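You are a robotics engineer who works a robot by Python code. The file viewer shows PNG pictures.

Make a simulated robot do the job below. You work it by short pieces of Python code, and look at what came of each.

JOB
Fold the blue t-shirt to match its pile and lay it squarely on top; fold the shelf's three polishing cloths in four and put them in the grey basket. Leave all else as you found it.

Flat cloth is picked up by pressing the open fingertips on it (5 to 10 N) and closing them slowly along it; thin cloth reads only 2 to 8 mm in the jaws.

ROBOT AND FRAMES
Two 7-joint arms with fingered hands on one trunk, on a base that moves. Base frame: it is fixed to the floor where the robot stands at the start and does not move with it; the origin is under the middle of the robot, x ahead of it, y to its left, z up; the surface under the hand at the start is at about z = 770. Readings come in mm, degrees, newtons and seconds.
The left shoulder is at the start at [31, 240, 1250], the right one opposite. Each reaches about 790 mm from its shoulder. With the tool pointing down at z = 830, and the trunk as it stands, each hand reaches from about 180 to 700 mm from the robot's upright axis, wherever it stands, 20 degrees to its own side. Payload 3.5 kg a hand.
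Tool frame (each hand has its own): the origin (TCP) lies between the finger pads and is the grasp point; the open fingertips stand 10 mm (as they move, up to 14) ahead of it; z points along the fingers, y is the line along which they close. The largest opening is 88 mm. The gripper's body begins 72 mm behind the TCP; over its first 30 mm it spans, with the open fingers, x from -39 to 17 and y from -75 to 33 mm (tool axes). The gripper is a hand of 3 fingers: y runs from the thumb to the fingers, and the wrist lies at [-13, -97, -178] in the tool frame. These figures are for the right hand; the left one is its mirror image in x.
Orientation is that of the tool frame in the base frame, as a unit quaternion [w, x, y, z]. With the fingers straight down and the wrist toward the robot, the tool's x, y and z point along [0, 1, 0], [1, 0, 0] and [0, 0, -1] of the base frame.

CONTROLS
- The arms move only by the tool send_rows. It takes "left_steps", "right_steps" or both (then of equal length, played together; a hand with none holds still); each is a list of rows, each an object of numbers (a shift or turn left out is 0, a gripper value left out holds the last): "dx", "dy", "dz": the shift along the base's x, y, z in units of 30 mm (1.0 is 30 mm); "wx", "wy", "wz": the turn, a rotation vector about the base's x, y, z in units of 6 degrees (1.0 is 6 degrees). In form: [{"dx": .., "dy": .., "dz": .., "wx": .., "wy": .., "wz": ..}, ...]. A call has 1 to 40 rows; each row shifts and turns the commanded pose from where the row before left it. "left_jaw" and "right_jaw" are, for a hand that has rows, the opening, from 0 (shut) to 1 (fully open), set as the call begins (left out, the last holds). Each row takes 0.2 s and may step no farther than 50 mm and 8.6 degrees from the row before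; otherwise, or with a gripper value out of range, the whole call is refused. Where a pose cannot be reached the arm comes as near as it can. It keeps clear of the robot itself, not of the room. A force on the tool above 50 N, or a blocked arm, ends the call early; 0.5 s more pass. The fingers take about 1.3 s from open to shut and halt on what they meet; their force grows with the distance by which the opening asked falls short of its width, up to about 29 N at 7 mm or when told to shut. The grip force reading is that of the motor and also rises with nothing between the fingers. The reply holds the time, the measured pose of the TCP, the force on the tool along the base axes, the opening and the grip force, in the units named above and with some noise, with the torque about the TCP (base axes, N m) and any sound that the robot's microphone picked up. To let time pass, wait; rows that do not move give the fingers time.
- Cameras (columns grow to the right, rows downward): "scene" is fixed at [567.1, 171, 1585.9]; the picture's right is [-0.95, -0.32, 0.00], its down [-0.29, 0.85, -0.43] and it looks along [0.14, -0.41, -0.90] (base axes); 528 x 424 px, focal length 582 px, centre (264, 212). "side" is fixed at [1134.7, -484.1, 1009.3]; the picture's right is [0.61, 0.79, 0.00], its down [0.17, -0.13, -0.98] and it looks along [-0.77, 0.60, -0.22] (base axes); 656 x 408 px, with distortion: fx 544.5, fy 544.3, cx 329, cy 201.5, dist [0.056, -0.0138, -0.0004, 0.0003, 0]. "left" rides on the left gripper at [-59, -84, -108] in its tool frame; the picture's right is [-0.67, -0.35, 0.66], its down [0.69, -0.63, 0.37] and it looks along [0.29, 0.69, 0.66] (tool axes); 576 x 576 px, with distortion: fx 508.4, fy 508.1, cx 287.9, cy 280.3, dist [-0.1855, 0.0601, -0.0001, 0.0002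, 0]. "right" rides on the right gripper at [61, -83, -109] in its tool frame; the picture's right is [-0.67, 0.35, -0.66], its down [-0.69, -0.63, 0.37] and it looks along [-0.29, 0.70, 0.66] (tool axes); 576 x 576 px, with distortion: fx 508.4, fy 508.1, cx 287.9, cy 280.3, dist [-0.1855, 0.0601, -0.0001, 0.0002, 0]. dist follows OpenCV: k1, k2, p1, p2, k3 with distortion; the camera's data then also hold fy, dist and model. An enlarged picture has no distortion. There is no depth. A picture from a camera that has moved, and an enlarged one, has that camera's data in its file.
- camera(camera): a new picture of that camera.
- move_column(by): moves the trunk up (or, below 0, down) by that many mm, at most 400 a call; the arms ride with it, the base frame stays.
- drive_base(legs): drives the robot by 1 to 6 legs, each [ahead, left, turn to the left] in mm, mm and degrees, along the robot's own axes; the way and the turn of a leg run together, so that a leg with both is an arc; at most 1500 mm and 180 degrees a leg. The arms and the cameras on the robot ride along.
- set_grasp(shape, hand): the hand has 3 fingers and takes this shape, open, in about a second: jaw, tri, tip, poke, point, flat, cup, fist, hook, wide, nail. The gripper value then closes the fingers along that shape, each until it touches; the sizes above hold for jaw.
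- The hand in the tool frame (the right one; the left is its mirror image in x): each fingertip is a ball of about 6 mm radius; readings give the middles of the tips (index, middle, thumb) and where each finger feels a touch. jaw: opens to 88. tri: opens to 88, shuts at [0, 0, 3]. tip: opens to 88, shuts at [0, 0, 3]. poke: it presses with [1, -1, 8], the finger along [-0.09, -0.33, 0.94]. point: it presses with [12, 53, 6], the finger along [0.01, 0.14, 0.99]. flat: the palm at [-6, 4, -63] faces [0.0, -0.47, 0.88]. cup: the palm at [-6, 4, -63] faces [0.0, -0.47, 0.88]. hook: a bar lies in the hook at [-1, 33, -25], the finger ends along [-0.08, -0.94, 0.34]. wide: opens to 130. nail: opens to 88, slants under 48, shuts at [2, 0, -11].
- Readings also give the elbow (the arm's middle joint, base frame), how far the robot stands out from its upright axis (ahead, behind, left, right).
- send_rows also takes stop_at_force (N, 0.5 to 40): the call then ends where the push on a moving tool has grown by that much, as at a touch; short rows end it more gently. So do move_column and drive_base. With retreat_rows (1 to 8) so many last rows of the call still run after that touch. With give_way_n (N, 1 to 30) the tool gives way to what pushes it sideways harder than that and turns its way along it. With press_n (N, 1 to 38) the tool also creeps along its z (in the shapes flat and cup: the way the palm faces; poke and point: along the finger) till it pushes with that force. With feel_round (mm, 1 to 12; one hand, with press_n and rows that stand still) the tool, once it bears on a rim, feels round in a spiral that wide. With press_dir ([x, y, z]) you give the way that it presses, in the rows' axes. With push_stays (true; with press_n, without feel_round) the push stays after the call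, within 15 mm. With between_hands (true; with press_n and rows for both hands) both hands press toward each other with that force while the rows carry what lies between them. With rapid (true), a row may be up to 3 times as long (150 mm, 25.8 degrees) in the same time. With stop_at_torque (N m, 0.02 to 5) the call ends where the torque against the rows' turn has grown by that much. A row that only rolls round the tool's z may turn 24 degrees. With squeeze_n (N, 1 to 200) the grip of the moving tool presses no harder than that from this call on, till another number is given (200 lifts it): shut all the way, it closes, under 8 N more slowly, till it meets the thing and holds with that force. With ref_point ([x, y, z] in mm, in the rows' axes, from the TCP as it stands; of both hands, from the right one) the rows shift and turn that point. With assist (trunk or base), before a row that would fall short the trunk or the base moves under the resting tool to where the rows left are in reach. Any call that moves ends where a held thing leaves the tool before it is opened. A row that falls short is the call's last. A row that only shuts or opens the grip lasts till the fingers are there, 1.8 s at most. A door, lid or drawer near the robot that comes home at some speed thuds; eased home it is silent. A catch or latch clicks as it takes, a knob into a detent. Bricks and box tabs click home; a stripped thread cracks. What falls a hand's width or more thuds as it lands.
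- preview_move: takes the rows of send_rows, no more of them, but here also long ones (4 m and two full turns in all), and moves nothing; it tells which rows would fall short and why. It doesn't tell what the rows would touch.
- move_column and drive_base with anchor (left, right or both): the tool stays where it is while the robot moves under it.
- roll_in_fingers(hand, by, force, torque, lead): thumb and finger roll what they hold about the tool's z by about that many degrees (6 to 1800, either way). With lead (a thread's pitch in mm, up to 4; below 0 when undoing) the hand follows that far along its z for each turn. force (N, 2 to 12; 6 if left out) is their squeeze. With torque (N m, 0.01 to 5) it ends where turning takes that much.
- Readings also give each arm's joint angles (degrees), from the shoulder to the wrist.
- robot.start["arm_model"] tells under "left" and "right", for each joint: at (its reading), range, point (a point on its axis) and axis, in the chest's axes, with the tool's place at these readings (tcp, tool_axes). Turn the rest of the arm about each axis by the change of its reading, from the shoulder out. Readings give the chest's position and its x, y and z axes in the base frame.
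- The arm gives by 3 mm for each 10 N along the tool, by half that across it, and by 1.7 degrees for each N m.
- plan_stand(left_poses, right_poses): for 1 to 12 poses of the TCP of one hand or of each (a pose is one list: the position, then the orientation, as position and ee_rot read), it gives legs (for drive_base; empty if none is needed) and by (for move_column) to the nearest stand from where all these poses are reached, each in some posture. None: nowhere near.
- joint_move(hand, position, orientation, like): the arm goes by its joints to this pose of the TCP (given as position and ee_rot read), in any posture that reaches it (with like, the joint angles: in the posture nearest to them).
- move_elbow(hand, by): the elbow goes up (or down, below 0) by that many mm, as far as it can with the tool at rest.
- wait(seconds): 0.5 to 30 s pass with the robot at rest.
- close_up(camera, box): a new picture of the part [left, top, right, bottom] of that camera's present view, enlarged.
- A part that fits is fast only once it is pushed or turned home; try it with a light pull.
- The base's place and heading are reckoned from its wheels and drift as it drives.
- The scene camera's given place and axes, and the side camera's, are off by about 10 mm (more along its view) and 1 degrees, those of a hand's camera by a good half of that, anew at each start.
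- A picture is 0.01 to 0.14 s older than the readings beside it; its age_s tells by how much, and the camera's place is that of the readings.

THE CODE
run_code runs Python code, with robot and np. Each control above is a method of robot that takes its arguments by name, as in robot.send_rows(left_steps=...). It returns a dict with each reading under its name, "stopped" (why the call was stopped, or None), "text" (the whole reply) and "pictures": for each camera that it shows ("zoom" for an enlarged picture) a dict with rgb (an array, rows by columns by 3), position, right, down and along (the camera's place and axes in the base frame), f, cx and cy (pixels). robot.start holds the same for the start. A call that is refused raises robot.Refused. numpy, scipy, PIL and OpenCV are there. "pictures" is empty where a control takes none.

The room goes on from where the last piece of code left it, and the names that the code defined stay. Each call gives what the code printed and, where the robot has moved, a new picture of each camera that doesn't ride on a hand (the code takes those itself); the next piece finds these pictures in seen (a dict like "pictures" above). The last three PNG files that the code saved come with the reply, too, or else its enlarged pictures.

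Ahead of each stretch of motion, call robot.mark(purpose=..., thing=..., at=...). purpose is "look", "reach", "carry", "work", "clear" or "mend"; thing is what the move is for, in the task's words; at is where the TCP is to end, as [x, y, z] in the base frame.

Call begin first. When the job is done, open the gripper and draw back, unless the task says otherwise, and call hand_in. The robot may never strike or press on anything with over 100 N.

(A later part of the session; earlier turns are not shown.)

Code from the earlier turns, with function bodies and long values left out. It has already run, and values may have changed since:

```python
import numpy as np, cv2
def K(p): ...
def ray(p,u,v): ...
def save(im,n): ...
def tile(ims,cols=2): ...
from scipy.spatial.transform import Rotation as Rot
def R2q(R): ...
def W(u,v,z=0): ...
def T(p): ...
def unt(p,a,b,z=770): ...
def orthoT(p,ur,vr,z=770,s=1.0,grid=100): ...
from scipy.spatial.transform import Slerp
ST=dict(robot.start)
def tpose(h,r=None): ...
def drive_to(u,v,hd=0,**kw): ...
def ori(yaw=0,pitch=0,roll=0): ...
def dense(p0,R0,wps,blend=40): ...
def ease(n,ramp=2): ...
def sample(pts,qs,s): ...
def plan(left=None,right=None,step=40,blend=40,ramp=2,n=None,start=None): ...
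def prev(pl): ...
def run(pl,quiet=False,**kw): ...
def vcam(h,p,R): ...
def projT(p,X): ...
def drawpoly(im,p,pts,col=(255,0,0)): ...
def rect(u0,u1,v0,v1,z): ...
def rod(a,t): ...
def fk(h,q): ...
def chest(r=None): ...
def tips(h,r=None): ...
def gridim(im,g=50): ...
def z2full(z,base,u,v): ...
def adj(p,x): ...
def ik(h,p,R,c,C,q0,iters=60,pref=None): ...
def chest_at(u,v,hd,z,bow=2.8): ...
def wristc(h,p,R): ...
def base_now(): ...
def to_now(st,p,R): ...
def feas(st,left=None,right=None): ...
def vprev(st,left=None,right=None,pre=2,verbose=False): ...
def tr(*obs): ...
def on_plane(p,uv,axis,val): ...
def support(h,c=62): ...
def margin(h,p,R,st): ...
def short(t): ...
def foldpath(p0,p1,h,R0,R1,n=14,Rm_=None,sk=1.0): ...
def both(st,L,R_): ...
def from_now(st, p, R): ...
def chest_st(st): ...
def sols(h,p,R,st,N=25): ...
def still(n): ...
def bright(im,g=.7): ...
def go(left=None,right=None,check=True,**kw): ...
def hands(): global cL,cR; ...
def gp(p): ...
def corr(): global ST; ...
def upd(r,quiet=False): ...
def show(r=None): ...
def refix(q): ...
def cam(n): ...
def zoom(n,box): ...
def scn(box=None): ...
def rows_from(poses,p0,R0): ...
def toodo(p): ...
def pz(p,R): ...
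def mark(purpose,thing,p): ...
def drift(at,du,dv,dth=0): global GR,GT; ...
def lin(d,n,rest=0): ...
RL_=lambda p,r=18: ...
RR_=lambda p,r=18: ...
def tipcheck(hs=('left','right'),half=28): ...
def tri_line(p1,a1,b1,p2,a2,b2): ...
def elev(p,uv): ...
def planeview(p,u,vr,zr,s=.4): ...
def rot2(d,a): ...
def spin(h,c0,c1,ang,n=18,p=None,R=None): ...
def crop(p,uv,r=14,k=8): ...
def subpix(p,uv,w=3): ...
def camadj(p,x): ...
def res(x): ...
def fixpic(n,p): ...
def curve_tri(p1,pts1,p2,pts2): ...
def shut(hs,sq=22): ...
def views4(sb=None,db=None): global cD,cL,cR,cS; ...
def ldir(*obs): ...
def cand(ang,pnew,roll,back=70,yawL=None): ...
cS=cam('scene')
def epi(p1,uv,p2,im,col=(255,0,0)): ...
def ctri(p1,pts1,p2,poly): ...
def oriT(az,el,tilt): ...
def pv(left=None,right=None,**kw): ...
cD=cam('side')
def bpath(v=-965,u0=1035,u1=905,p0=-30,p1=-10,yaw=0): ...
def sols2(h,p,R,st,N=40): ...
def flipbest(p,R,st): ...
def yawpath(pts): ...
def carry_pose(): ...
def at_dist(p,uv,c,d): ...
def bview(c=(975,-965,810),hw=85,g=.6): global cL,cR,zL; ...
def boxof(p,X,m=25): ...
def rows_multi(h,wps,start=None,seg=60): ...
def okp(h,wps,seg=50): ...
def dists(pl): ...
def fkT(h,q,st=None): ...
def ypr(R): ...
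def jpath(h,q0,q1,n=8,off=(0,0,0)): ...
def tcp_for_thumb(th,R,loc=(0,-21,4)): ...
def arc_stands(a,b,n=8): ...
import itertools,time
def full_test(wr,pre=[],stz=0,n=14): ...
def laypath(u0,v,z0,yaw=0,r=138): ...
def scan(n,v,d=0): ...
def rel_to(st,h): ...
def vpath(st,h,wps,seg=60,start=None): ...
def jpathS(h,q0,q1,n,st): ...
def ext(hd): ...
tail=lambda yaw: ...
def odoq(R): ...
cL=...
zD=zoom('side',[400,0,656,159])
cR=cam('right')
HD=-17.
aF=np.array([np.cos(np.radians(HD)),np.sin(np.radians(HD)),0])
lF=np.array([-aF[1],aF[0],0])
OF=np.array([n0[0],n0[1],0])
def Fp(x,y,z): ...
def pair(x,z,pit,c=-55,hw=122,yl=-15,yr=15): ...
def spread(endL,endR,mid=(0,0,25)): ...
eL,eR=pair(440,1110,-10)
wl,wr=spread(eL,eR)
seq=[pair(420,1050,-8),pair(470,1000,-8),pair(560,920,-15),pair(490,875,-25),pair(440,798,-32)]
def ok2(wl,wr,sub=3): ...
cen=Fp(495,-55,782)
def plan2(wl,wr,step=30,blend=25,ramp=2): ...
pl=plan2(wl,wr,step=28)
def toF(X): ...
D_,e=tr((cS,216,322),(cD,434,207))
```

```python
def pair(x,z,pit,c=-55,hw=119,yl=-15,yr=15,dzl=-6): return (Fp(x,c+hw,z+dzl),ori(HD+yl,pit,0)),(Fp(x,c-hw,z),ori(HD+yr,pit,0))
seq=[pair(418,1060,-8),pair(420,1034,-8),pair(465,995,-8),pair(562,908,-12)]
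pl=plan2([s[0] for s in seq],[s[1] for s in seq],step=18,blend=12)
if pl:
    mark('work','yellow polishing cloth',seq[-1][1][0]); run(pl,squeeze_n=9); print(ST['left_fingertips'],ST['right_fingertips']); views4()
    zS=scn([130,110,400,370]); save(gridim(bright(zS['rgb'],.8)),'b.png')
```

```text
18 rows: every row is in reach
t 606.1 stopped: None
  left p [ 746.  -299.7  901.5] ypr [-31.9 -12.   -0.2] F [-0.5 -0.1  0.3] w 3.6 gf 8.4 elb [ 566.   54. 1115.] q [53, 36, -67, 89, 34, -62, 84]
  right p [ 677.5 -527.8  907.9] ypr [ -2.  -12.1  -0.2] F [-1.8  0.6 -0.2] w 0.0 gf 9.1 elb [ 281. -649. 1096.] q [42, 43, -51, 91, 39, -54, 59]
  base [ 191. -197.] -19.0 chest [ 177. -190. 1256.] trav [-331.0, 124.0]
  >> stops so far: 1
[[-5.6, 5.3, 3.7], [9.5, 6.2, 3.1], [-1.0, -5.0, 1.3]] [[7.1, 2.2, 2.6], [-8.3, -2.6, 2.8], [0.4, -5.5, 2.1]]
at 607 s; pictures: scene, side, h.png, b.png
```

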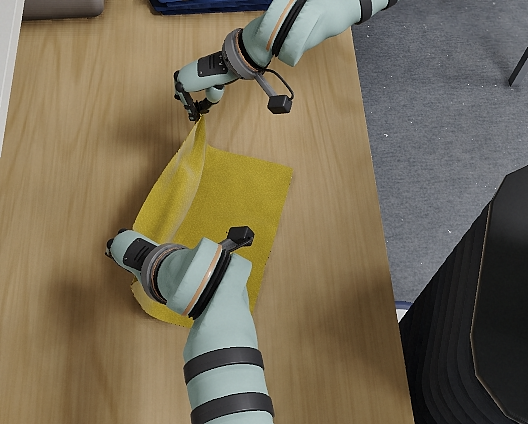

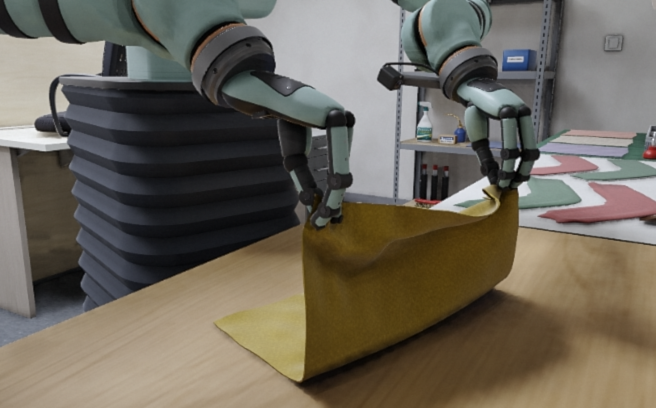

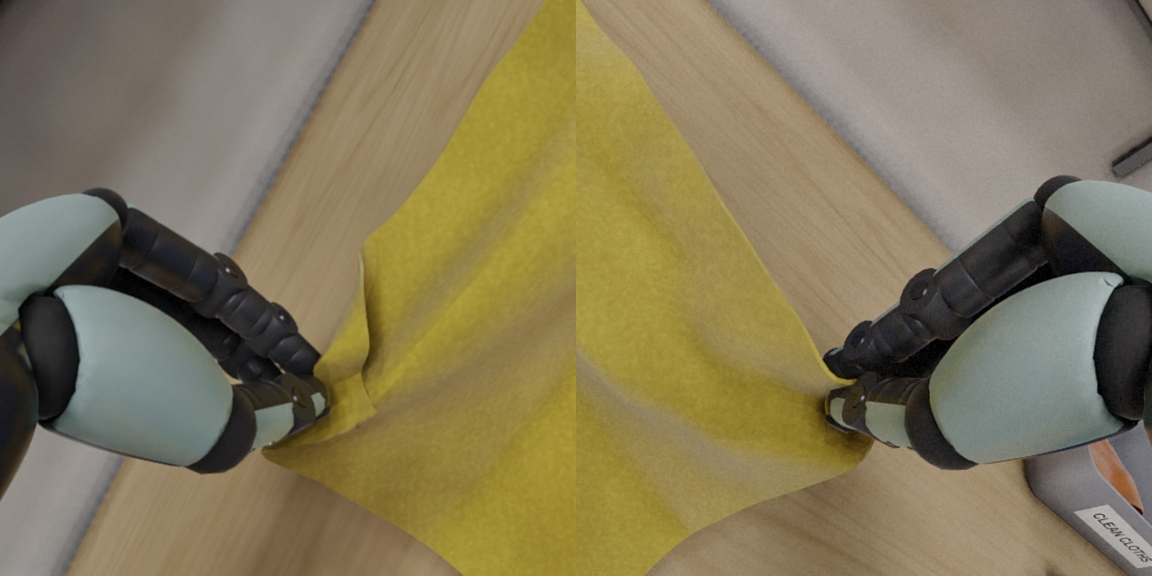

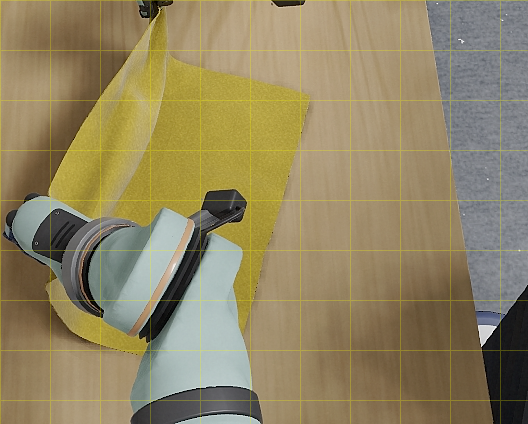

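```python
pts={n:on_plane(zS,uv,2,772) for n,uv in [('C',(310,95)),('hem1',(283,205)),('hem2',(247,328)),('sideR',(172,57)),('sideL1',(138,354)),('sideL2',(105,346))]}
for n,X in pts.items(): print(n,X.round(),toF(X))
print('C side cam',on_plane(cD,(214,323),2,772).round(),'bend',on_plane(cD,(300,381),2,774).round(),'bendL',on_plane(cD,(495,289),2,776).round())
hd=pts['hem2']-pts['C']; hd/=np.linalg.norm(hd); sd=pts['sideR']-pts['C']; sd/=np.linalg.norm(sd)
print(np.degrees(np.arctan2(hd[1],hd[0])),np.degrees(np.arctan2(sd[1],sd[0])),'width',(pts['sideL1']-pts['C'])@np.array([-sd[1],sd[0],0]))
```

```text
C [ 524. -508.  772.] [ 409. -200.  772.]
hem1 [ 559. -389.  772.] [408. -77. 772.]
hem2 [ 599. -271.  772.] [412.  48. 772.]
sideR [ 662. -561.  772.] [ 557. -211.  772.]
sideL1 [ 697. -253.  772.] [501.  94. 772.]
sideL2 [ 726. -262.  772.] [531.  94. 772.]
C side cam [ 515. -495.  772.] bend [ 650. -545.  774.] bendL [ 738. -273.  776.]
72.2588530549839 -21.243559506224848 width 299.694529438619
at 607 s; pictures: none, as the robot has not moved
```

```python
wl=[(Fp(508,64,877),ori(HD-22,-10,0)),(Fp(466,64,838),ori(HD-32,-7,0)),(Fp(448,64,805),ori(HD-38,-5,0))]
wr=[(Fp(502,-178,884),ori(HD+15,-20,0)),(Fp(459,-181,844),ori(HD+15,-27,0)),(Fp(440,-183,810),ori(HD+15,-32,0))]
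pl=plan2(wl,wr,step=16,blend=15)
if pl:
    print(dists(pl)[0]); mark('work','yellow polishing cloth',wr[-1][0]); run(pl); print(ST['left_fingertips'],ST['right_fingertips']); views4()
    zS=scn([130,110,400,370]); save(gridim(bright(zS['rgb'],.8)),'b.png')
```

```text
13 rows: every row is in reach
[239. 239. 240. 241. 242. 243. 243. 244. 245. 246. 246. 247. 247.]
t 610.0 stopped: None
  left p [ 638.9 -266.6  805. ] ypr [-55.   -4.8   0. ] F [-0.5  0.1 -0.5] w 3.6 gf 9.0 elb [ 547.   90. 1098.] q [48, 40, -80, 94, 30, -43, 67]
  right p [ 557.1 -499.5  808.7] ypr [ -1.9 -32.    0.1] F [-0.9  2.1  1. ] w 0.0 gf 9.0 elb [ 113. -576.  992.] q [3, 32, -36, 98, -28, -24, 72]
  base [ 191. -197.] -19.0 chest [ 176. -190. 1256.] trav [-331.0, 124.0]
  >> stops so far: 1
[[-5.6, 5.3, 3.7], [8.3, 7.1, 2.9], [-0.6, -5.1, 1.6]] [[6.9, 1.6, 3.4], [-8.3, -2.6, 2.8], [-1.6, -4.8, 2.5]]
at 610 s; pictures: scene, side, h.png, b.png
```

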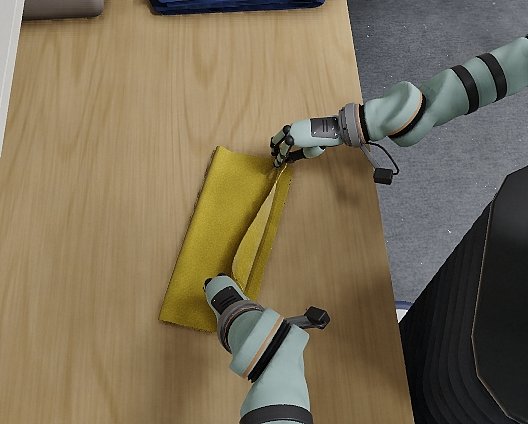

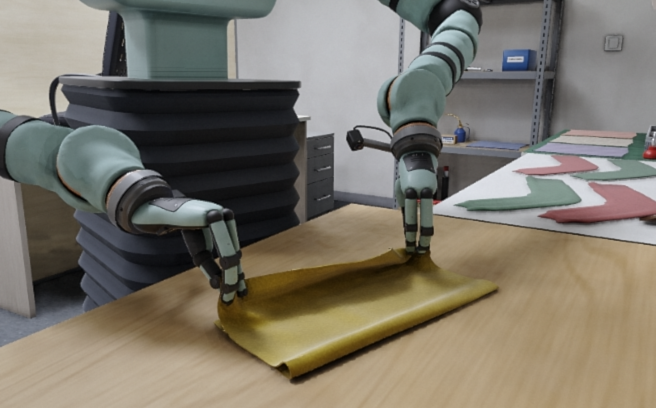

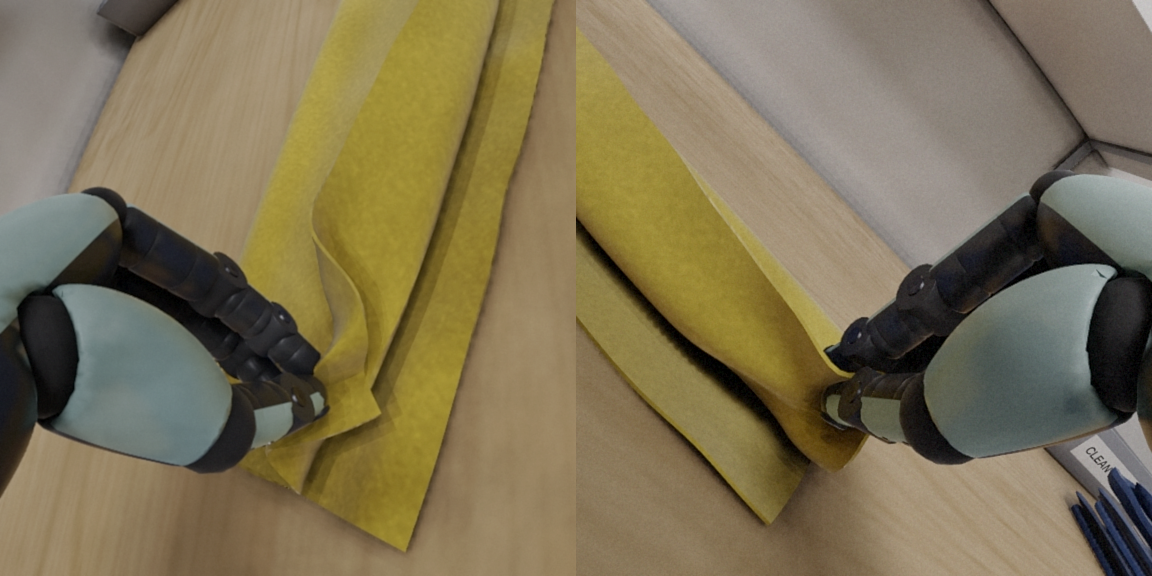

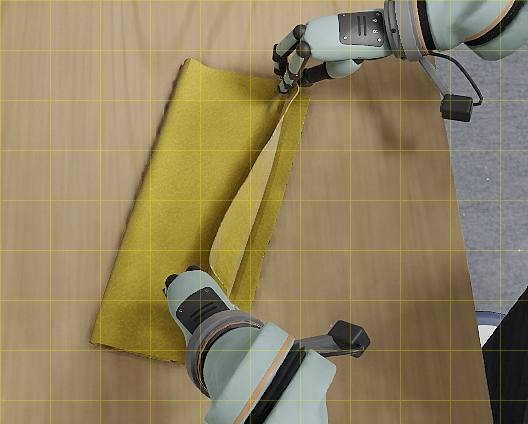

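```python
for n,c,uv,z in [('foldR',zS,(187,59),780),('foldM',zS,(138,200),780),('foldL',zS,(92,343),778),('C',zS,(310,97),772),('C r',cR,(768-576,523),772),('D l',cL,(406,551),772),('hem l',cL,(500,220),772)]:
    print(n,toF(on_plane(c,uv,2,z)))
e=ctri(cL,[(313,220),(330,170),(370,90),(410,10)],zS,[(232,305),(210,265),(222,215),(250,170),(275,125),(298,88)]); print([toF(x).tolist() for x in e])
e=ctri(cL,[(385,350),(415,270),(450,160),(485,40)],zS,[(240,300),(252,250),(268,195),(285,135),(298,100)]); print([toF(x).tolist() for x in e])
zD=zoom('side',[190,210,510,409]); save(bright(zD['rgb'],.7),'a.png')
```

```text
foldR [ 539. -208.  780.]
foldM [542. -46. 780.]
foldL [542.  95. 778.]
C [ 409. -198.  772.]
C r [ 417. -193.  772.]
D l [417.  98. 772.]
hem l [418.  -7. 772.]
(313, 220) [ 625.1 -309.2  820.2] 0.0 [214. 272.]
(330, 170) [ 624.8 -330.2  816.2] 0.2 [213. 251.]
(370, 90) [ 615.8 -366.7  810.4] 0.1 [222. 215.]
(410, 10) [ 597.2 -394.4  813.9] 0.0 [241. 184.]
[[448.0, 19.0, 820.0], [454.0, -1.0, 816.0], [456.0, -39.0, 810.0], [446.0, -70.0, 814.0]]
(385, 350) [ 604.9 -278.   810.1] 7.4 [240. 300.]
(415, 270) [ 601.8 -295.3  802.2] 0.1 [242. 292.]
(450, 160) [ 591.8 -331.4  799.6] 0.1 [251. 254.]
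(485, 40) [ 576.7 -376.6  800.2] 0.2 [265. 207.]
[[420.0, 43.0, 810.0], [422.0, 26.0, 802.0], [423.0, -12.0, 800.0], [422.0, -59.0, 800.0]]
Traceback (most recent call last):
  File "code299", line 5, in <module>
    zD=zoom('side',[190,210,510,409]); save(bright(zD['rgb'],.7),'a.png')
  File "code39", line 36, in zoom
    def zoom(n,box): return fixpic(n,robot.close_up(camera=n,box=[int(b) for b in box])['pictures']['zoom'])
                                     ~~~~~~~~~~~~~~^^^^^^^^^^^^^^^^^^^^^^^^^^^^^^^^^^^^
Refused: 409 is not a number from 0 to 408
at 610 s; pictures: none, as the robot has not moved
```

```python
zD=zoom('side',[190,270,390,395]); zD2=zoom('side',[340,215,510,321]); save(tile([gridim(bright(zD['rgb'],.7)),gridim(bright(zD2['rgb'],.7))]),'a.png')
zS2=scn([190,120,320,224]); save(gridim(bright(zS2['rgb'],.7)),'b.png')
```

```text
at 610 s; pictures: a.png, b.png
```

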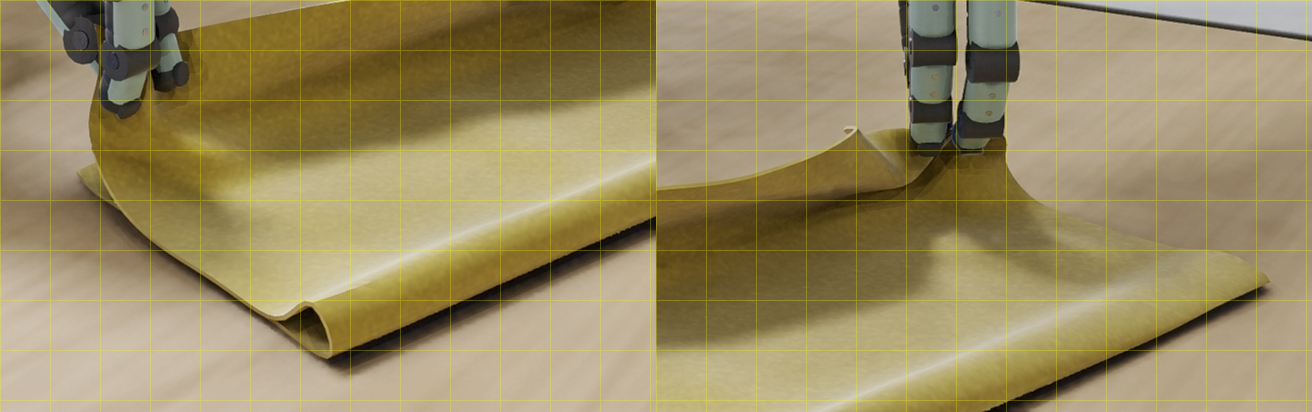

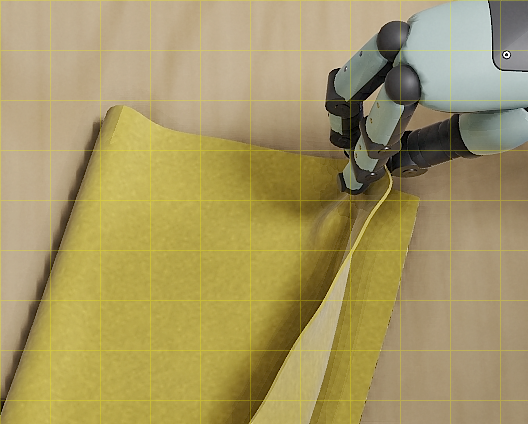

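```python
wl=[(Fp(500,64,855),ori(HD-28,-7,0)),(Fp(562,63,878),ori(HD-22,-10,0))]
wr=[(Fp(495,-181,863),ori(HD+15,-26,0)),(Fp(560,-180,886),ori(HD+15,-20,0))]
pl=plan2(wl,wr,step=20,blend=15)
if pl:
    mark('mend','yellow polishing cloth',Fp(437,-183,798)); run(pl,quiet=True)
    cD=cam('side'); print('bend',toF(on_plane(cD,(300,381),2,774))); zD=zoom('side',[190,200,523,408])
    wl=[(Fp(512,64,852),ori(HD-26,-9,0)),(Fp(472,64,820),ori(HD-33,-7,0)),(Fp(452,64,799),ori(HD-38,-5,0))]
    wr=[(Fp(507,-181,860),ori(HD+15,-27,0)),(Fp(465,-182,827),ori(HD+15,-34,0)),(Fp(443,-183,803),ori(HD+15,-38,0))]
    pl=plan2(wl,wr,step=16,blend=15)
    if pl: run(pl)
    print(ST['left_fingertips'],ST['right_fingertips']); views4()
    zS=scn([130,110,400,370]); save(tile([gridim(bright(zS['rgb'],.8)),bright(zD['rgb'],.7)]),'b.png')
```

```text
10 rows: every row is in reach
bend [ 541. -199.  774.]
12 rows: every row is in reach
t 615.8 stopped: None
  left p [ 642.5 -268.2  798.8] ypr [-54.7  -5.   -0.1] F [-0.3 -0.6 -2. ] w 3.6 gf 8.9 elb [ 547.   86. 1096.] q [48, 40, -80, 92, 29, -41, 67]
  right p [ 560.9 -501.3  802.3] ypr [ -2.  -38.   -0.2] F [-1.7  1.   0.9] w 0.0 gf 9.3 elb [ 100. -525.  971.] q [-3, 22, -26, 92, -48, -9, 72]
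  base [ 191. -197.] -19.0 chest [ 176. -189. 1256.] trav [-331.0, 124.0]
  >> stops so far: 1
[[-5.6, 5.3, 3.7], [9.3, 6.2, 3.3], [-0.6, -5.1, 1.6]] [[6.9, 1.6, 3.4], [-8.3, -2.6, 2.8], [-1.0, -4.6, 3.3]]
at 616 s; pictures: scene, side, h.png, b.png
```

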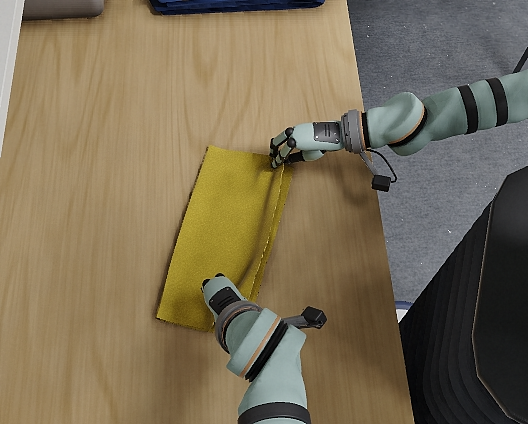

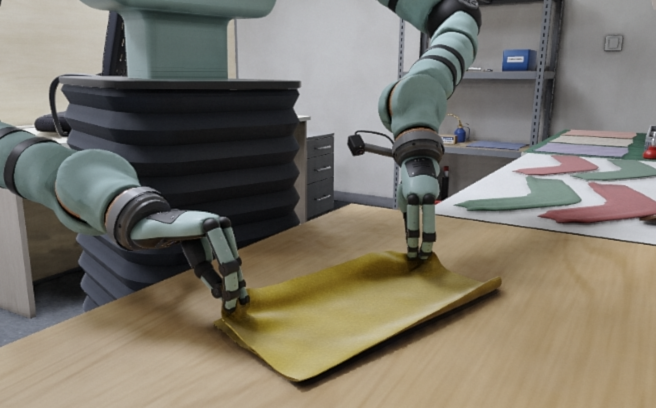

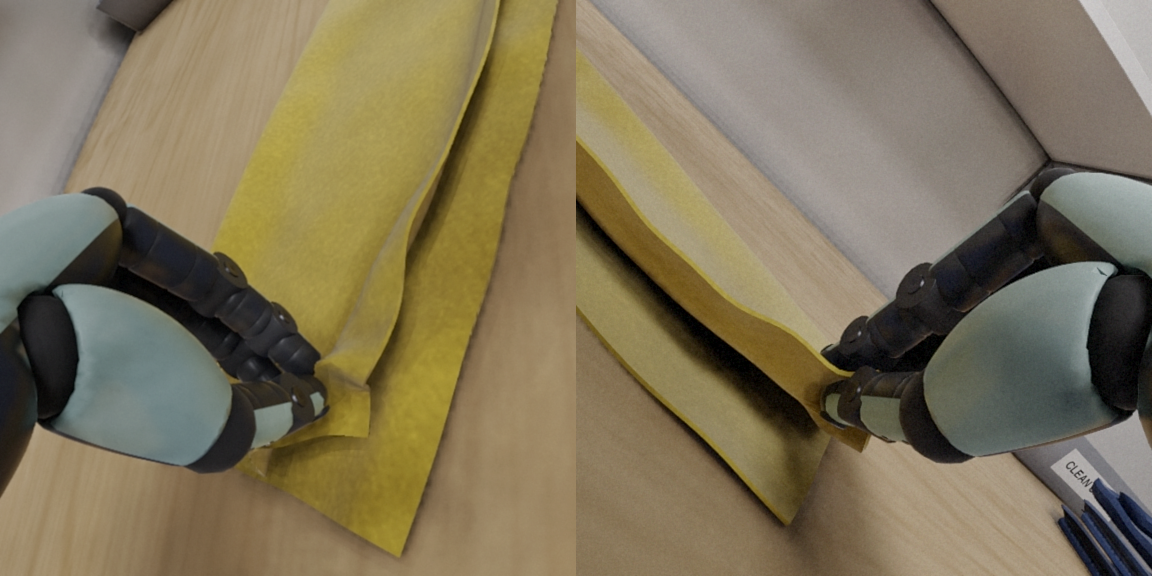

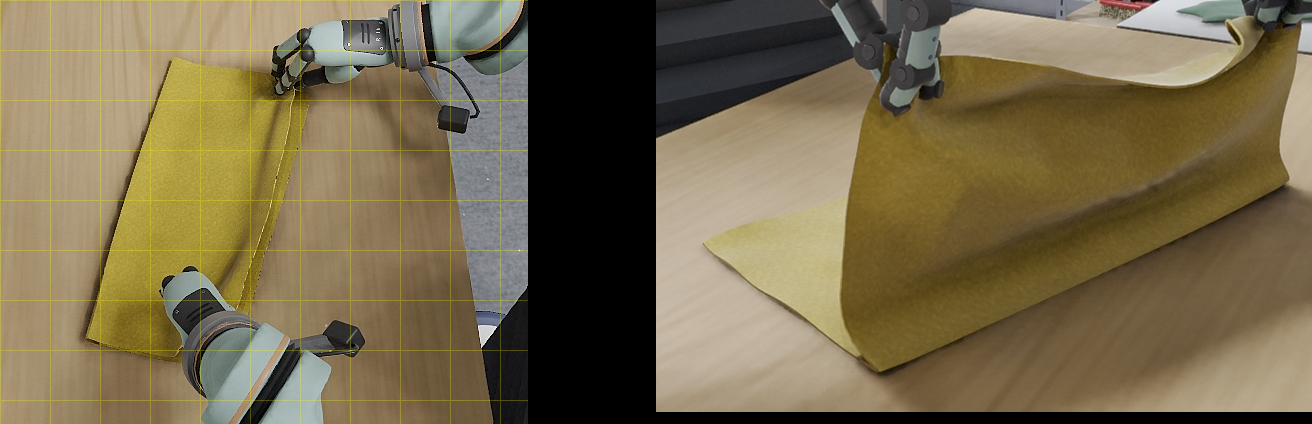

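```python
for n,c,uv,z in [('foldR',zS,(172,58),779),('foldM',zS,(127,200),779),('foldL',zS,(88,340),778),('hemM',zS,(283,200),772),('C r',cR,(788-576,526),772),('D l',cL,(402,556),772),('A tip',cL,(370,436),790),('A tip',cL,(370,436),785),('sideL top',zS,(160,354),778),('sideL low',zS,(160,359),772)]:
    print(n,toF(on_plane(c,uv,2,z)))
e=ctri(cL,[(400,290),(412,225),(450,140),(490,40)],zS,[(235,312),(252,270),(268,220),(280,165),(290,120),(295,90)]); print([toF(x).tolist() for x in e])
e=ctri(cR,[(20,160),(80,225),(160,305),(210,335)],zS,[(235,312),(252,270),(268,220),(280,165),(290,120),(295,90)]); print([toF(x).tolist() for x in e])
```

```text
foldR [ 555. -206.  779.]
foldM [552. -44. 779.]
foldL [546.  93. 778.]
hemM [409. -82. 772.]
C r [ 417. -194.  772.]
D l [418.  98. 772.]
A tip [428.  70. 790.]
A tip [431.  70. 785.]
sideL top [481.  90. 778.]
sideL low [480.  93. 772.]
(400, 290) [ 604.1 -286.7  805.1] 0.1 [240. 300.]
(412, 225) [ 597.2 -299.7  811.7] 0.0 [247. 284.]
(450, 140) [ 587.5 -324.3  809.7] 0.0 [256. 257.]
(490, 40) [ 574.9 -359.6  807. ] 0.2 [268. 221.]
[[421.0, 35.0, 805.0], [419.0, 20.0, 812.0], [417.0, -6.0, 810.0], [415.0, -44.0, 807.0]]
(20, 160) [ 561.3 -414.1  798.4] 0.1 [279. 170.]
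(80, 225) [ 555.7 -434.8  798.7] 0.2 [283. 150.]
(160, 305) [ 548.6 -460.2  800. ] 0.0 [289. 125.]
(210, 335) [ 545.5 -472.4  803.5] 0.2 [291. 112.]
[[418.0, -100.0, 798.0], [419.0, -121.0, 799.0], [419.0, -148.0, 800.0], [420.0, -160.0, 804.0]]
at 616 s; pictures: none, as the robot has not moved
```

```python
wl=[(Fp(451,65,790),ori(HD-38,-5,0))]; wr=[(Fp(442,-183,797),ori(HD+15,-36,0))]
pl=plan2(wl,wr,step=6,ramp=1)
if pl:
    mark('work','yellow polishing cloth',wr[0][0]); run(pl,quiet=True)
    mark('clear','yellow polishing cloth',wr[0][0])
    upd(robot.send_rows(left_steps=still(1),right_steps=still(1),left_jaw=.27,right_jaw=.27))
    print(ST['right_fingertips'],ST['left_fingertips']); views4()
```

```text
2 rows: every row is in reach
t 619.0 stopped: None
  left p [ 641.  -266.3  789.8] ypr [-55.2  -5.2   0.2] F [-0.5  1.3 -1.8] w 23.0 gf 0.1 elb [ 543.   86. 1091.] q [47, 39, -80, 91, 27, -40, 66]
  right p [ 560.1 -501.   797.2] ypr [ -1.9 -36.1  -0.3] F [-1.2  1.7  2.8] w 24.9 gf 0.0 elb [ 104. -538.  975.] q [-1, 25, -29, 92, -44, -13, 73]
  base [ 191. -197.] -19.0 chest [ 176. -189. 1256.] trav [-331.0, 124.0]
  >> stops so far: 1
[[5.2, 18.1, 2.3], [-8.8, 18.2, 3.2], [0.1, -19.7, 1.9]] [[-5.2, 18.3, 4.2], [9.4, 17.9, 3.6], [0.2, -17.4, 2.1]]
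at 619 s; pictures: scene, side, h.png
```

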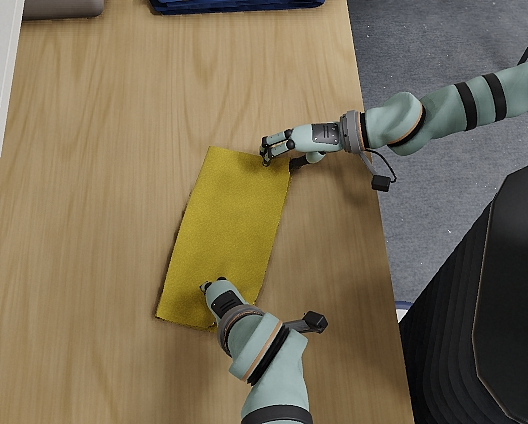

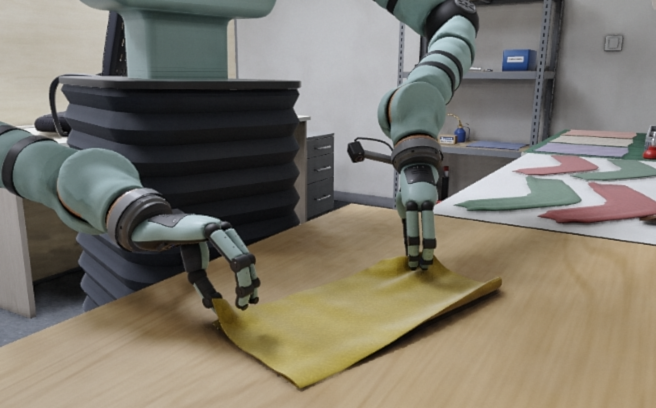

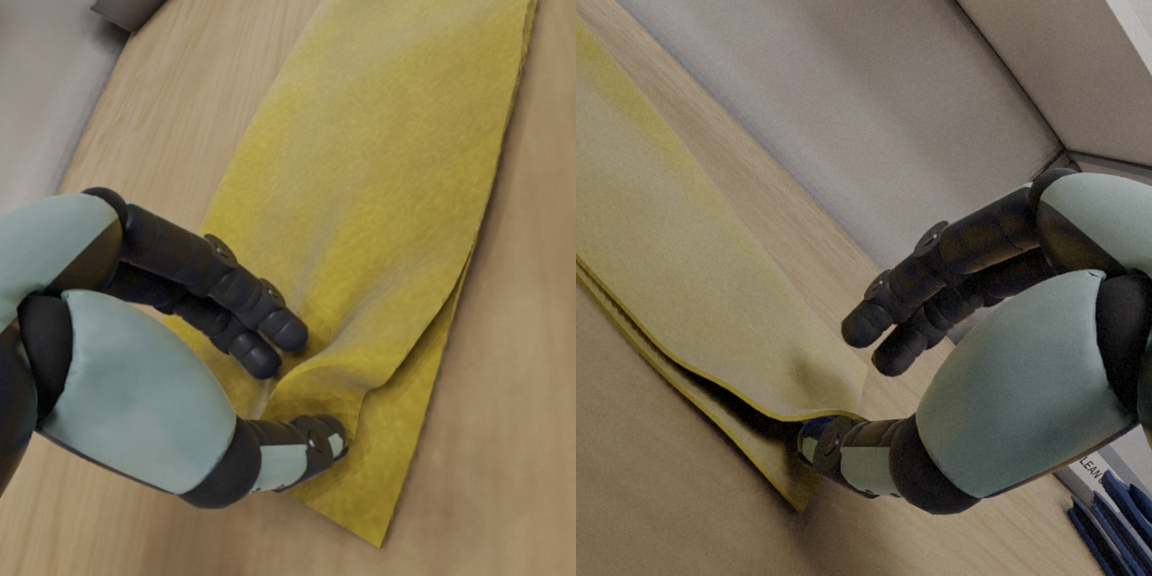

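```python
BS=(150,-785,66,base_now()[3])
cen=Fp(481,-52,782); YP=HD+90
def chain(app,carry,Eb,tail,yw=0,seg=55):
    p0,R0=tpose('right'); w=app+[(cen+[0,0,50],ori(YP,0,0)),(cen,None),(cen+[0,0,170],None)]+carry+[to_now(BS,*Eb)]
    P,Q=dense(p0,R0,w,15); n1=28; poses=sample(P,Q,np.arange(1,n1+1)/n1)
    w2=tail+[((935,-972,1000),ori(yw,0,0)),((905,-972,965),ori(yw,2,0))]+laypath(897,-972,800,yw)[1:]
    P,Q=dense(*Eb,w2,10); poses+=[to_now(BS,*x) for x in sample(P,Q,np.arange(1,13)/12)]
    return robot.preview_move(right_steps=rows_from(poses,p0,R0))['text'].split('\n')[0][:230]
apps={'direct':[(Fp(418,-190,803),ori(HD+15,-36,0)),(Fp(415,-175,850),ori(HD+25,-26,0)),(Fp(470,-80,865),ori(YP-14,-4,0))],
      'upright':[(Fp(418,-190,803),ori(HD+15,-36,0)),(Fp(425,-175,870),ori(HD+15,-5,0)),(Fp(470,-90,880),ori(YP-25,5,0))]}
E1=((800,-940,1040),ori(-3,0,0)); E2=((720,-730,1030),ori(30,0,0))
print(to_now(BS,*E1)[0].round(),to_now(BS,*E2)[0].round())
c1=[(Fp(470,-200,960),ori(HD+40,0,0)),(Fp(400,-450,1010),ori(HD-15,0,0))]
c2=[(Fp(470,-200,960),ori(HD+40,0,0))]
for k,a in apps.items():
    print(k,'E1',chain(a,c1,E1,[]))
    print(k,'E2',chain(a,c2,E2,[((750,-860,1040),ori(20,0,0)),((850,-950,1035),ori(3,0,0))]))
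```

```text
[  93. -858. 1040.] [ 295. -760. 1030.]
direct E1 right hand would fall short: row 40 (row 40: the arm is stretched; short by 15.0 mm and 1.0 degrees; the last pose is in reach with the trunk moved by -150.0 mm; with assist the robot looks for a place from which the rows are in r
direct E2 right hand would fall short: row 40 (row 40: the arm is stretched; short by 13.0 mm and 1.0 degrees; the last pose is in reach with the trunk moved by -150.0 mm; with assist the robot looks for a place from which the rows are in r
upright E1 right hand would fall short: row 40 (row 40: the arm is stretched; short by 14.0 mm and 1.0 degrees; the last pose is in reach with the trunk moved by -150.0 mm; with assist the robot looks for a place from which the rows are in r
upright E2 right hand would fall short: row 40 (row 40: the arm is stretched; short by 13.0 mm and 1.0 degrees; the last pose is in reach with the trunk moved by -150.0 mm; with assist the robot looks for a place from which the rows are in r
at 619 s; pictures: scene, side
```

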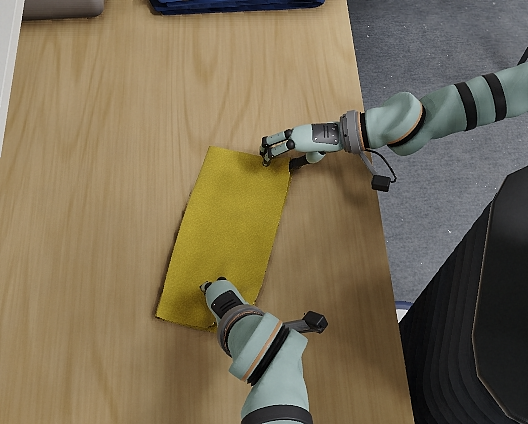

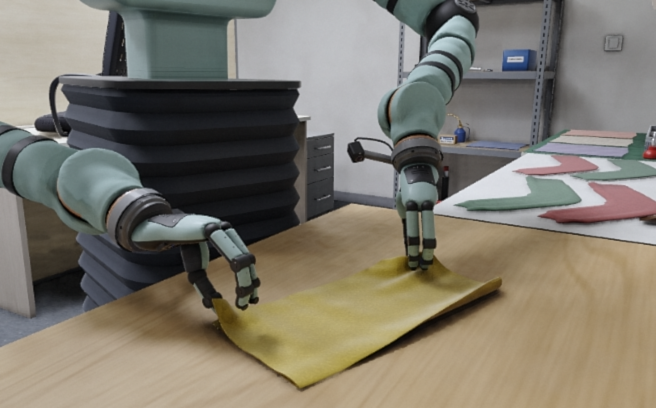

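```python
wl=[(Fp(449,67,815),ori(HD-38,-5,0)),(Fp(440,95,860),ori(HD-30,-8,0)),(Fp(410,190,930),ori(HD-15,-12,0)),(Fp(400,230,960),ori(HD-10,-14,0))]
wr=apps['direct']+[(cen+[0,0,50],ori(YP,0,0))]
pl=plan2(wl,wr,step=36,blend=15)
if pl:
    d,P=dists(pl); print(P['right'].round()[:5])
    mark('clear','yellow polishing cloth',P['right'][3]); run({k:v[:4] for k,v in pl.items()},quiet=True)
    mark('reach','yellow polishing cloth',cen); run({k:v[4:] for k,v in pl.items()},right_jaw=.55); views4()
    zS=scn([120,110,390,370]); save(gridim(bright(zS['rgb'],.8)),'b.png')
```

```text
16 rows: every row is in reach
[[ 549. -501.  800.]
 [ 536. -499.  809.]
 [ 536. -492.  830.]
 [ 538. -485.  848.]
 [ 546. -476.  852.]]
t 623.8 stopped: None
  left p [640.7 -93.2 960.3] ypr [-27.  -13.8  -0. ] F [ 0.4 -1.7 -0.8] w 23.1 gf 0.0 elb [ 483.  253. 1192.] q [31, 77, -59, 137, 27, -69, 100]
  right p [ 635.4 -387.3  831.5] ypr [72.9  0.2  0.4] F [-2.6  2.4  0.4] w 46.5 gf 0.0 elb [ 440. -527. 1234.] q [89, 20, -137, 62, 13, 35, 57]
  base [ 191. -197.] -19.0 chest [ 177. -188. 1255.] trav [-331.0, 124.0]
  >> stops so far: 1
at 624 s; pictures: scene, side, h.png, b.png
```

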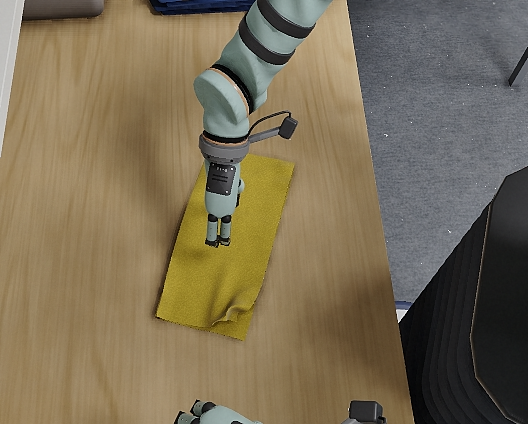

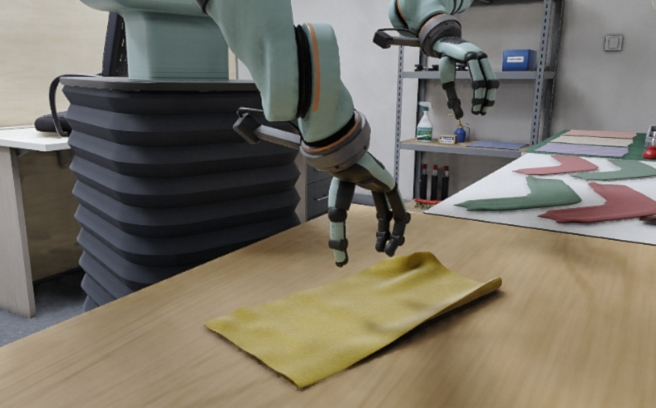

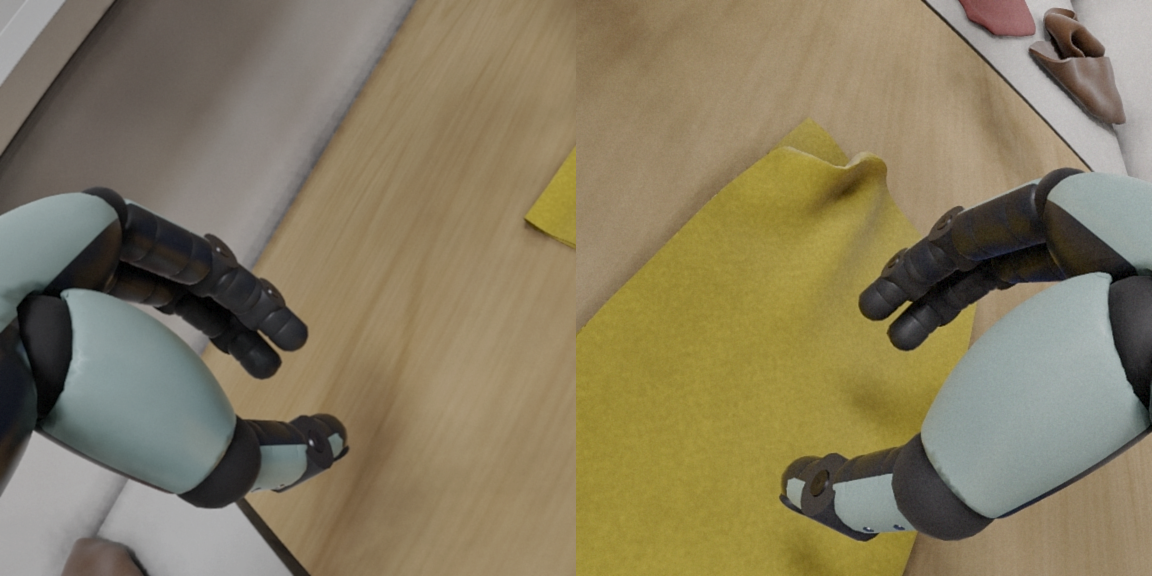

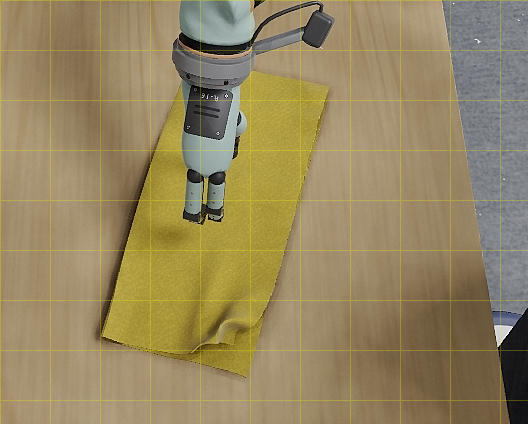

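```python
zS2=scn([190,285,275,353]); zR=zoom('right',[180,100,330,250]); zD=zoom('side',[370,230,470,292])
save(tile([gridim(bright(zS2['rgb'],.8)),gridim(bright(zR['rgb'],.7)),bright(zD['rgb'],.7)],3),'a.png')
```

```text
at 624 s; pictures: a.png
```

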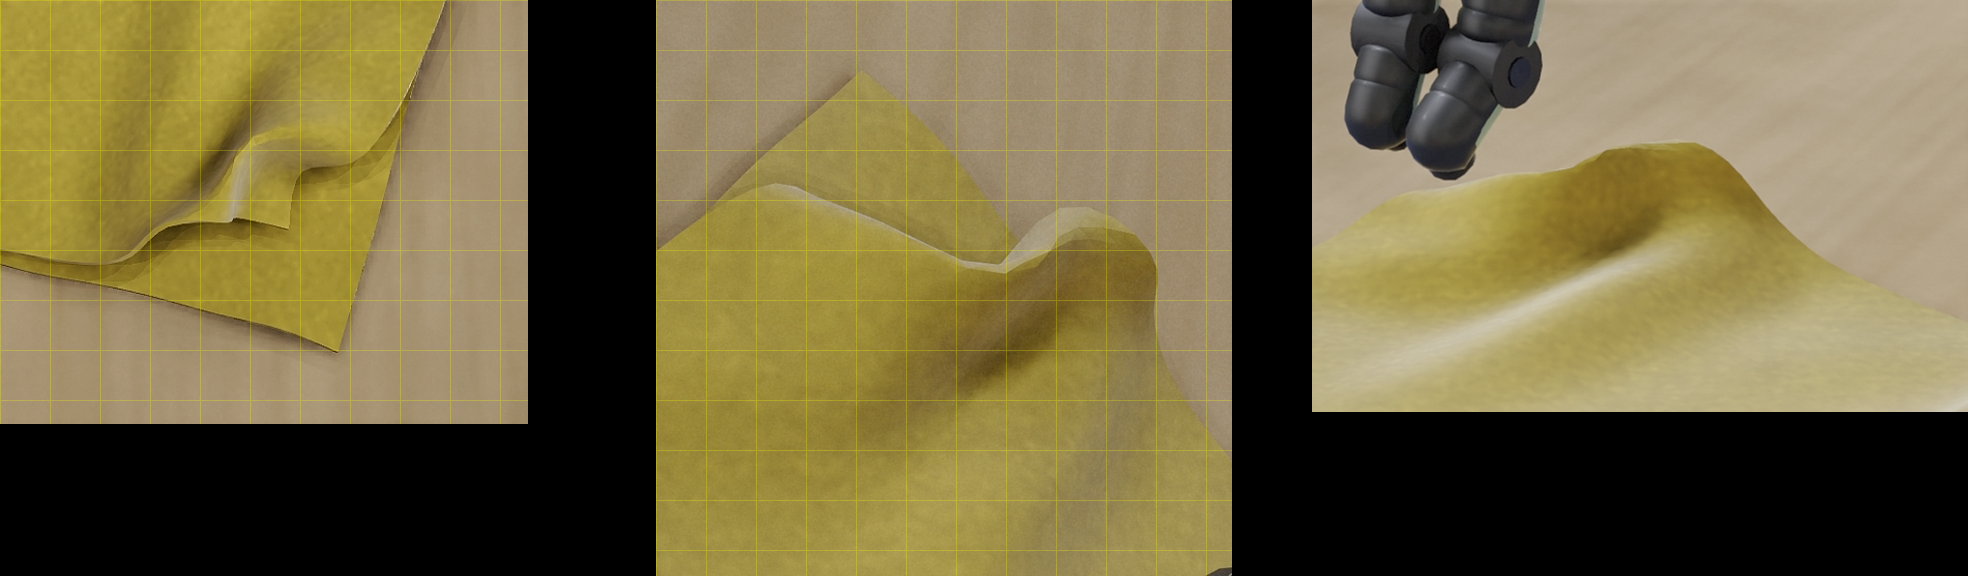

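```python
Dp=on_plane(zS2,(338,352),2,772); At=on_plane(zS2,(290,228),2,778); rg=[on_plane(zS2,uv,2,790) for uv in [(235,215),(245,160),(270,132),(330,140)]]
print('D',Dp.round(),'tip',At.round(),np.linalg.norm((Dp-At)[:2]).round(),'ridge',np.round(rg))
print(ctri(zR,[(420,208),(470,235),(350,263),(200,212),(120,185)],zS2,[(232,218),(238,170),(255,140),(290,130),(340,140),(380,135)]))
d=(Dp-At)[:2]; d/=np.linalg.norm(d); print('dir',np.degrees(np.arctan2(d[1],d[0])))
for n,uv,z in [('foldL',(102,337),778),('D',(247,378),772),('C',(328,87),773)]: print(n,on_plane(zS,uv,2,z).round(),toF(on_plane(zS,uv,2,z)))
for yaw in (73,62):
    Rr=ori(yaw,0,0); off=Rr.apply([-2,30,0])
    dd=np.array([np.cos(np.radians(112)),np.sin(np.radians(112)),0]); f0=np.r_[At[:2],785]-dd*48; f1=np.r_[At[:2],785]+dd*24
    w=[(f0-off+[0,0,14]-dd*15,Rr),(f0-off,Rr),(f1-off,Rr),(f1-off+[0,0,25],Rr),(cen+[0,0,35],ori(YP,0,0)),(cen,None)]
    print(yaw,np.round([x[0] for x in w]).tolist(),okp('right',w,seg=15))
```

```text
D [ 616. -228.  772.] tip [ 626. -256.  778.] 30.0 ridge [[ 638. -256.  790.]
 [ 635. -269.  790.]
 [ 629. -275.  790.]
 [ 615. -273.  790.]]
(420, 208) [ 637.8 -263.4  803.5] 1.9 [238. 171.]
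(470, 235) [ 640.7 -264.3  805.9] 5.2 [238. 170.]
(350, 263) [ 637.3 -266.4  792.5] 0.8 [238. 170.]
(200, 212) [ 617.8 -273.6  790.9] 0.0 [318. 136.]
(120, 185) [ 608.9 -273.6  787. ] 0.0 [357. 138.]
[[ 637.8 -263.4  803.5]
 [ 640.7 -264.3  805.9]
 [ 637.3 -266.4  792.5]
 [ 617.8 -273.6  790.9]
 [ 608.9 -273.6  787. ]]
dir 109.05810264410613
foldL [ 743. -270.  778.] [549.  91. 778.]
D [ 616. -227.  772.] [415.  95. 772.]
C [ 521. -516.  773.] [ 409. -209.  773.]
73 [[639.0, -342.0, 799.0], [633.0, -328.0, 785.0], [606.0, -262.0, 785.0], [606.0, -262.0, 810.0], [636.0, -387.0, 817.0], [636.0, -387.0, 782.0]] (True, 'every row is in reach')
62 [[633.0, -340.0, 799.0], [628.0, -326.0, 785.0], [601.0, -259.0, 785.0], [601.0, -259.0, 810.0], [636.0, -387.0, 817.0], [636.0, -387.0, 782.0]] (True, 'every row is in reach')
at 624 s; pictures: scene, side
```

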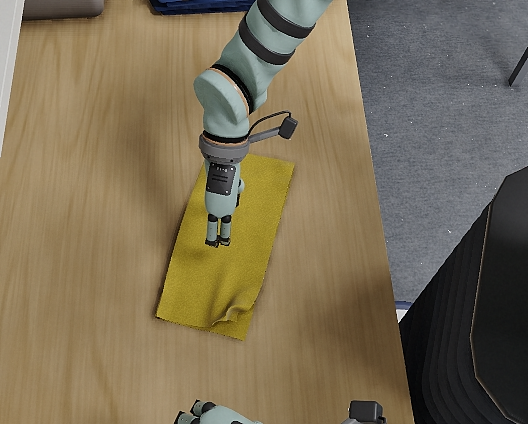

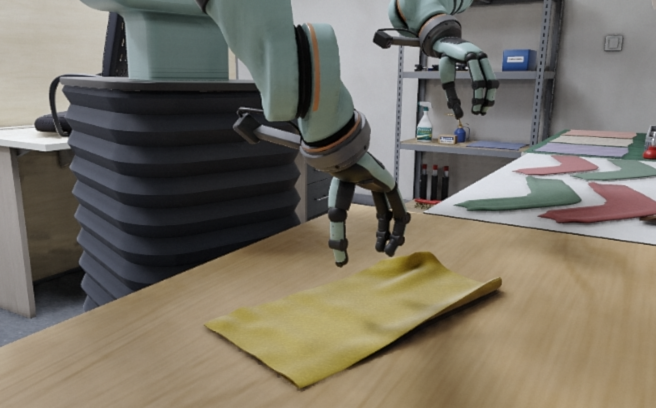

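```python
cen=Fp(481,-62,786); print(cen)
mark('reach','yellow polishing cloth',cen-[0,0,4])
pl=pv(right=[(cen,ori(YP,0,0))],step=18)
if pl:
    run(pl,quiet=True)
    r=upd(robot.send_rows(right_steps=lin([0,0,-2],1,4),press_n=7.5))
    mark('work','yellow polishing cloth',tpose('right')[0])
    r=upd(robot.send_rows(right_steps=still(10),right_jaw=0,press_n=7,squeeze_n=7.5))
    print(ST['right_fingertips']); views4()
    q=projT(cD,tpose('right')[0])[0]
    zD=zoom('side',[q[0]-140,q[1]-90,q[0]+140,q[1]+85]); save(bright(zD['rgb'],.7),'a.png')
```

```text
[ 632.76421388 -396.45683836  786.        ]
4 rows: every row is in reach
t 626.6 stopped: None
  left p [640.7 -93.6 959.8] ypr [-27.1 -13.7  -0.1] F [-0.6 -1.3 -2.3] w 23.1 gf 0.0 elb [ 483.  253. 1191.] q [31, 77, -59, 137, 26, -68, 100]
  right p [ 633.  -395.6  781.3] ypr [73.  -0.2 -0. ] F [-2.9  0.8  8.7] w 47.7 gf 0.1 elb [ 426. -526. 1175.] q [78, 17, -132, 50, 2, 39, 58]
  base [ 191. -197.] -19.0 chest [ 176. -188. 1255.] trav [-331.0, 124.0]
  >> stops so far: 1
t 629.1 stopped: None
  left p [640.7 -93.4 959.8] ypr [-27.1 -13.7  -0.1] F [-0.4 -2.3 -1.6] w 23.1 gf 0.1 elb [ 483.  253. 1191.] q [31, 77, -59, 137, 26, -68, 100]
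  right p [ 633.  -395.5  782.5] ypr [73.  0.  0.] F [-3.7  2.4  7.2] w 0.0 gf 6.9 elb [ 428. -526. 1177.] q [79, 17, -132, 50, 2, 38, 59]
  base [ 191. -197.] -19.0 chest [ 176. -188. 1255.] trav [-331.0, 124.0]
  >> stops so far: 1
[[6.9, 1.3, 2.5], [-9.1, 1.4, 4.0], [-1.3, -12.9, 3.8]]
at 630 s; pictures: scene, side, h.png, a.png
```

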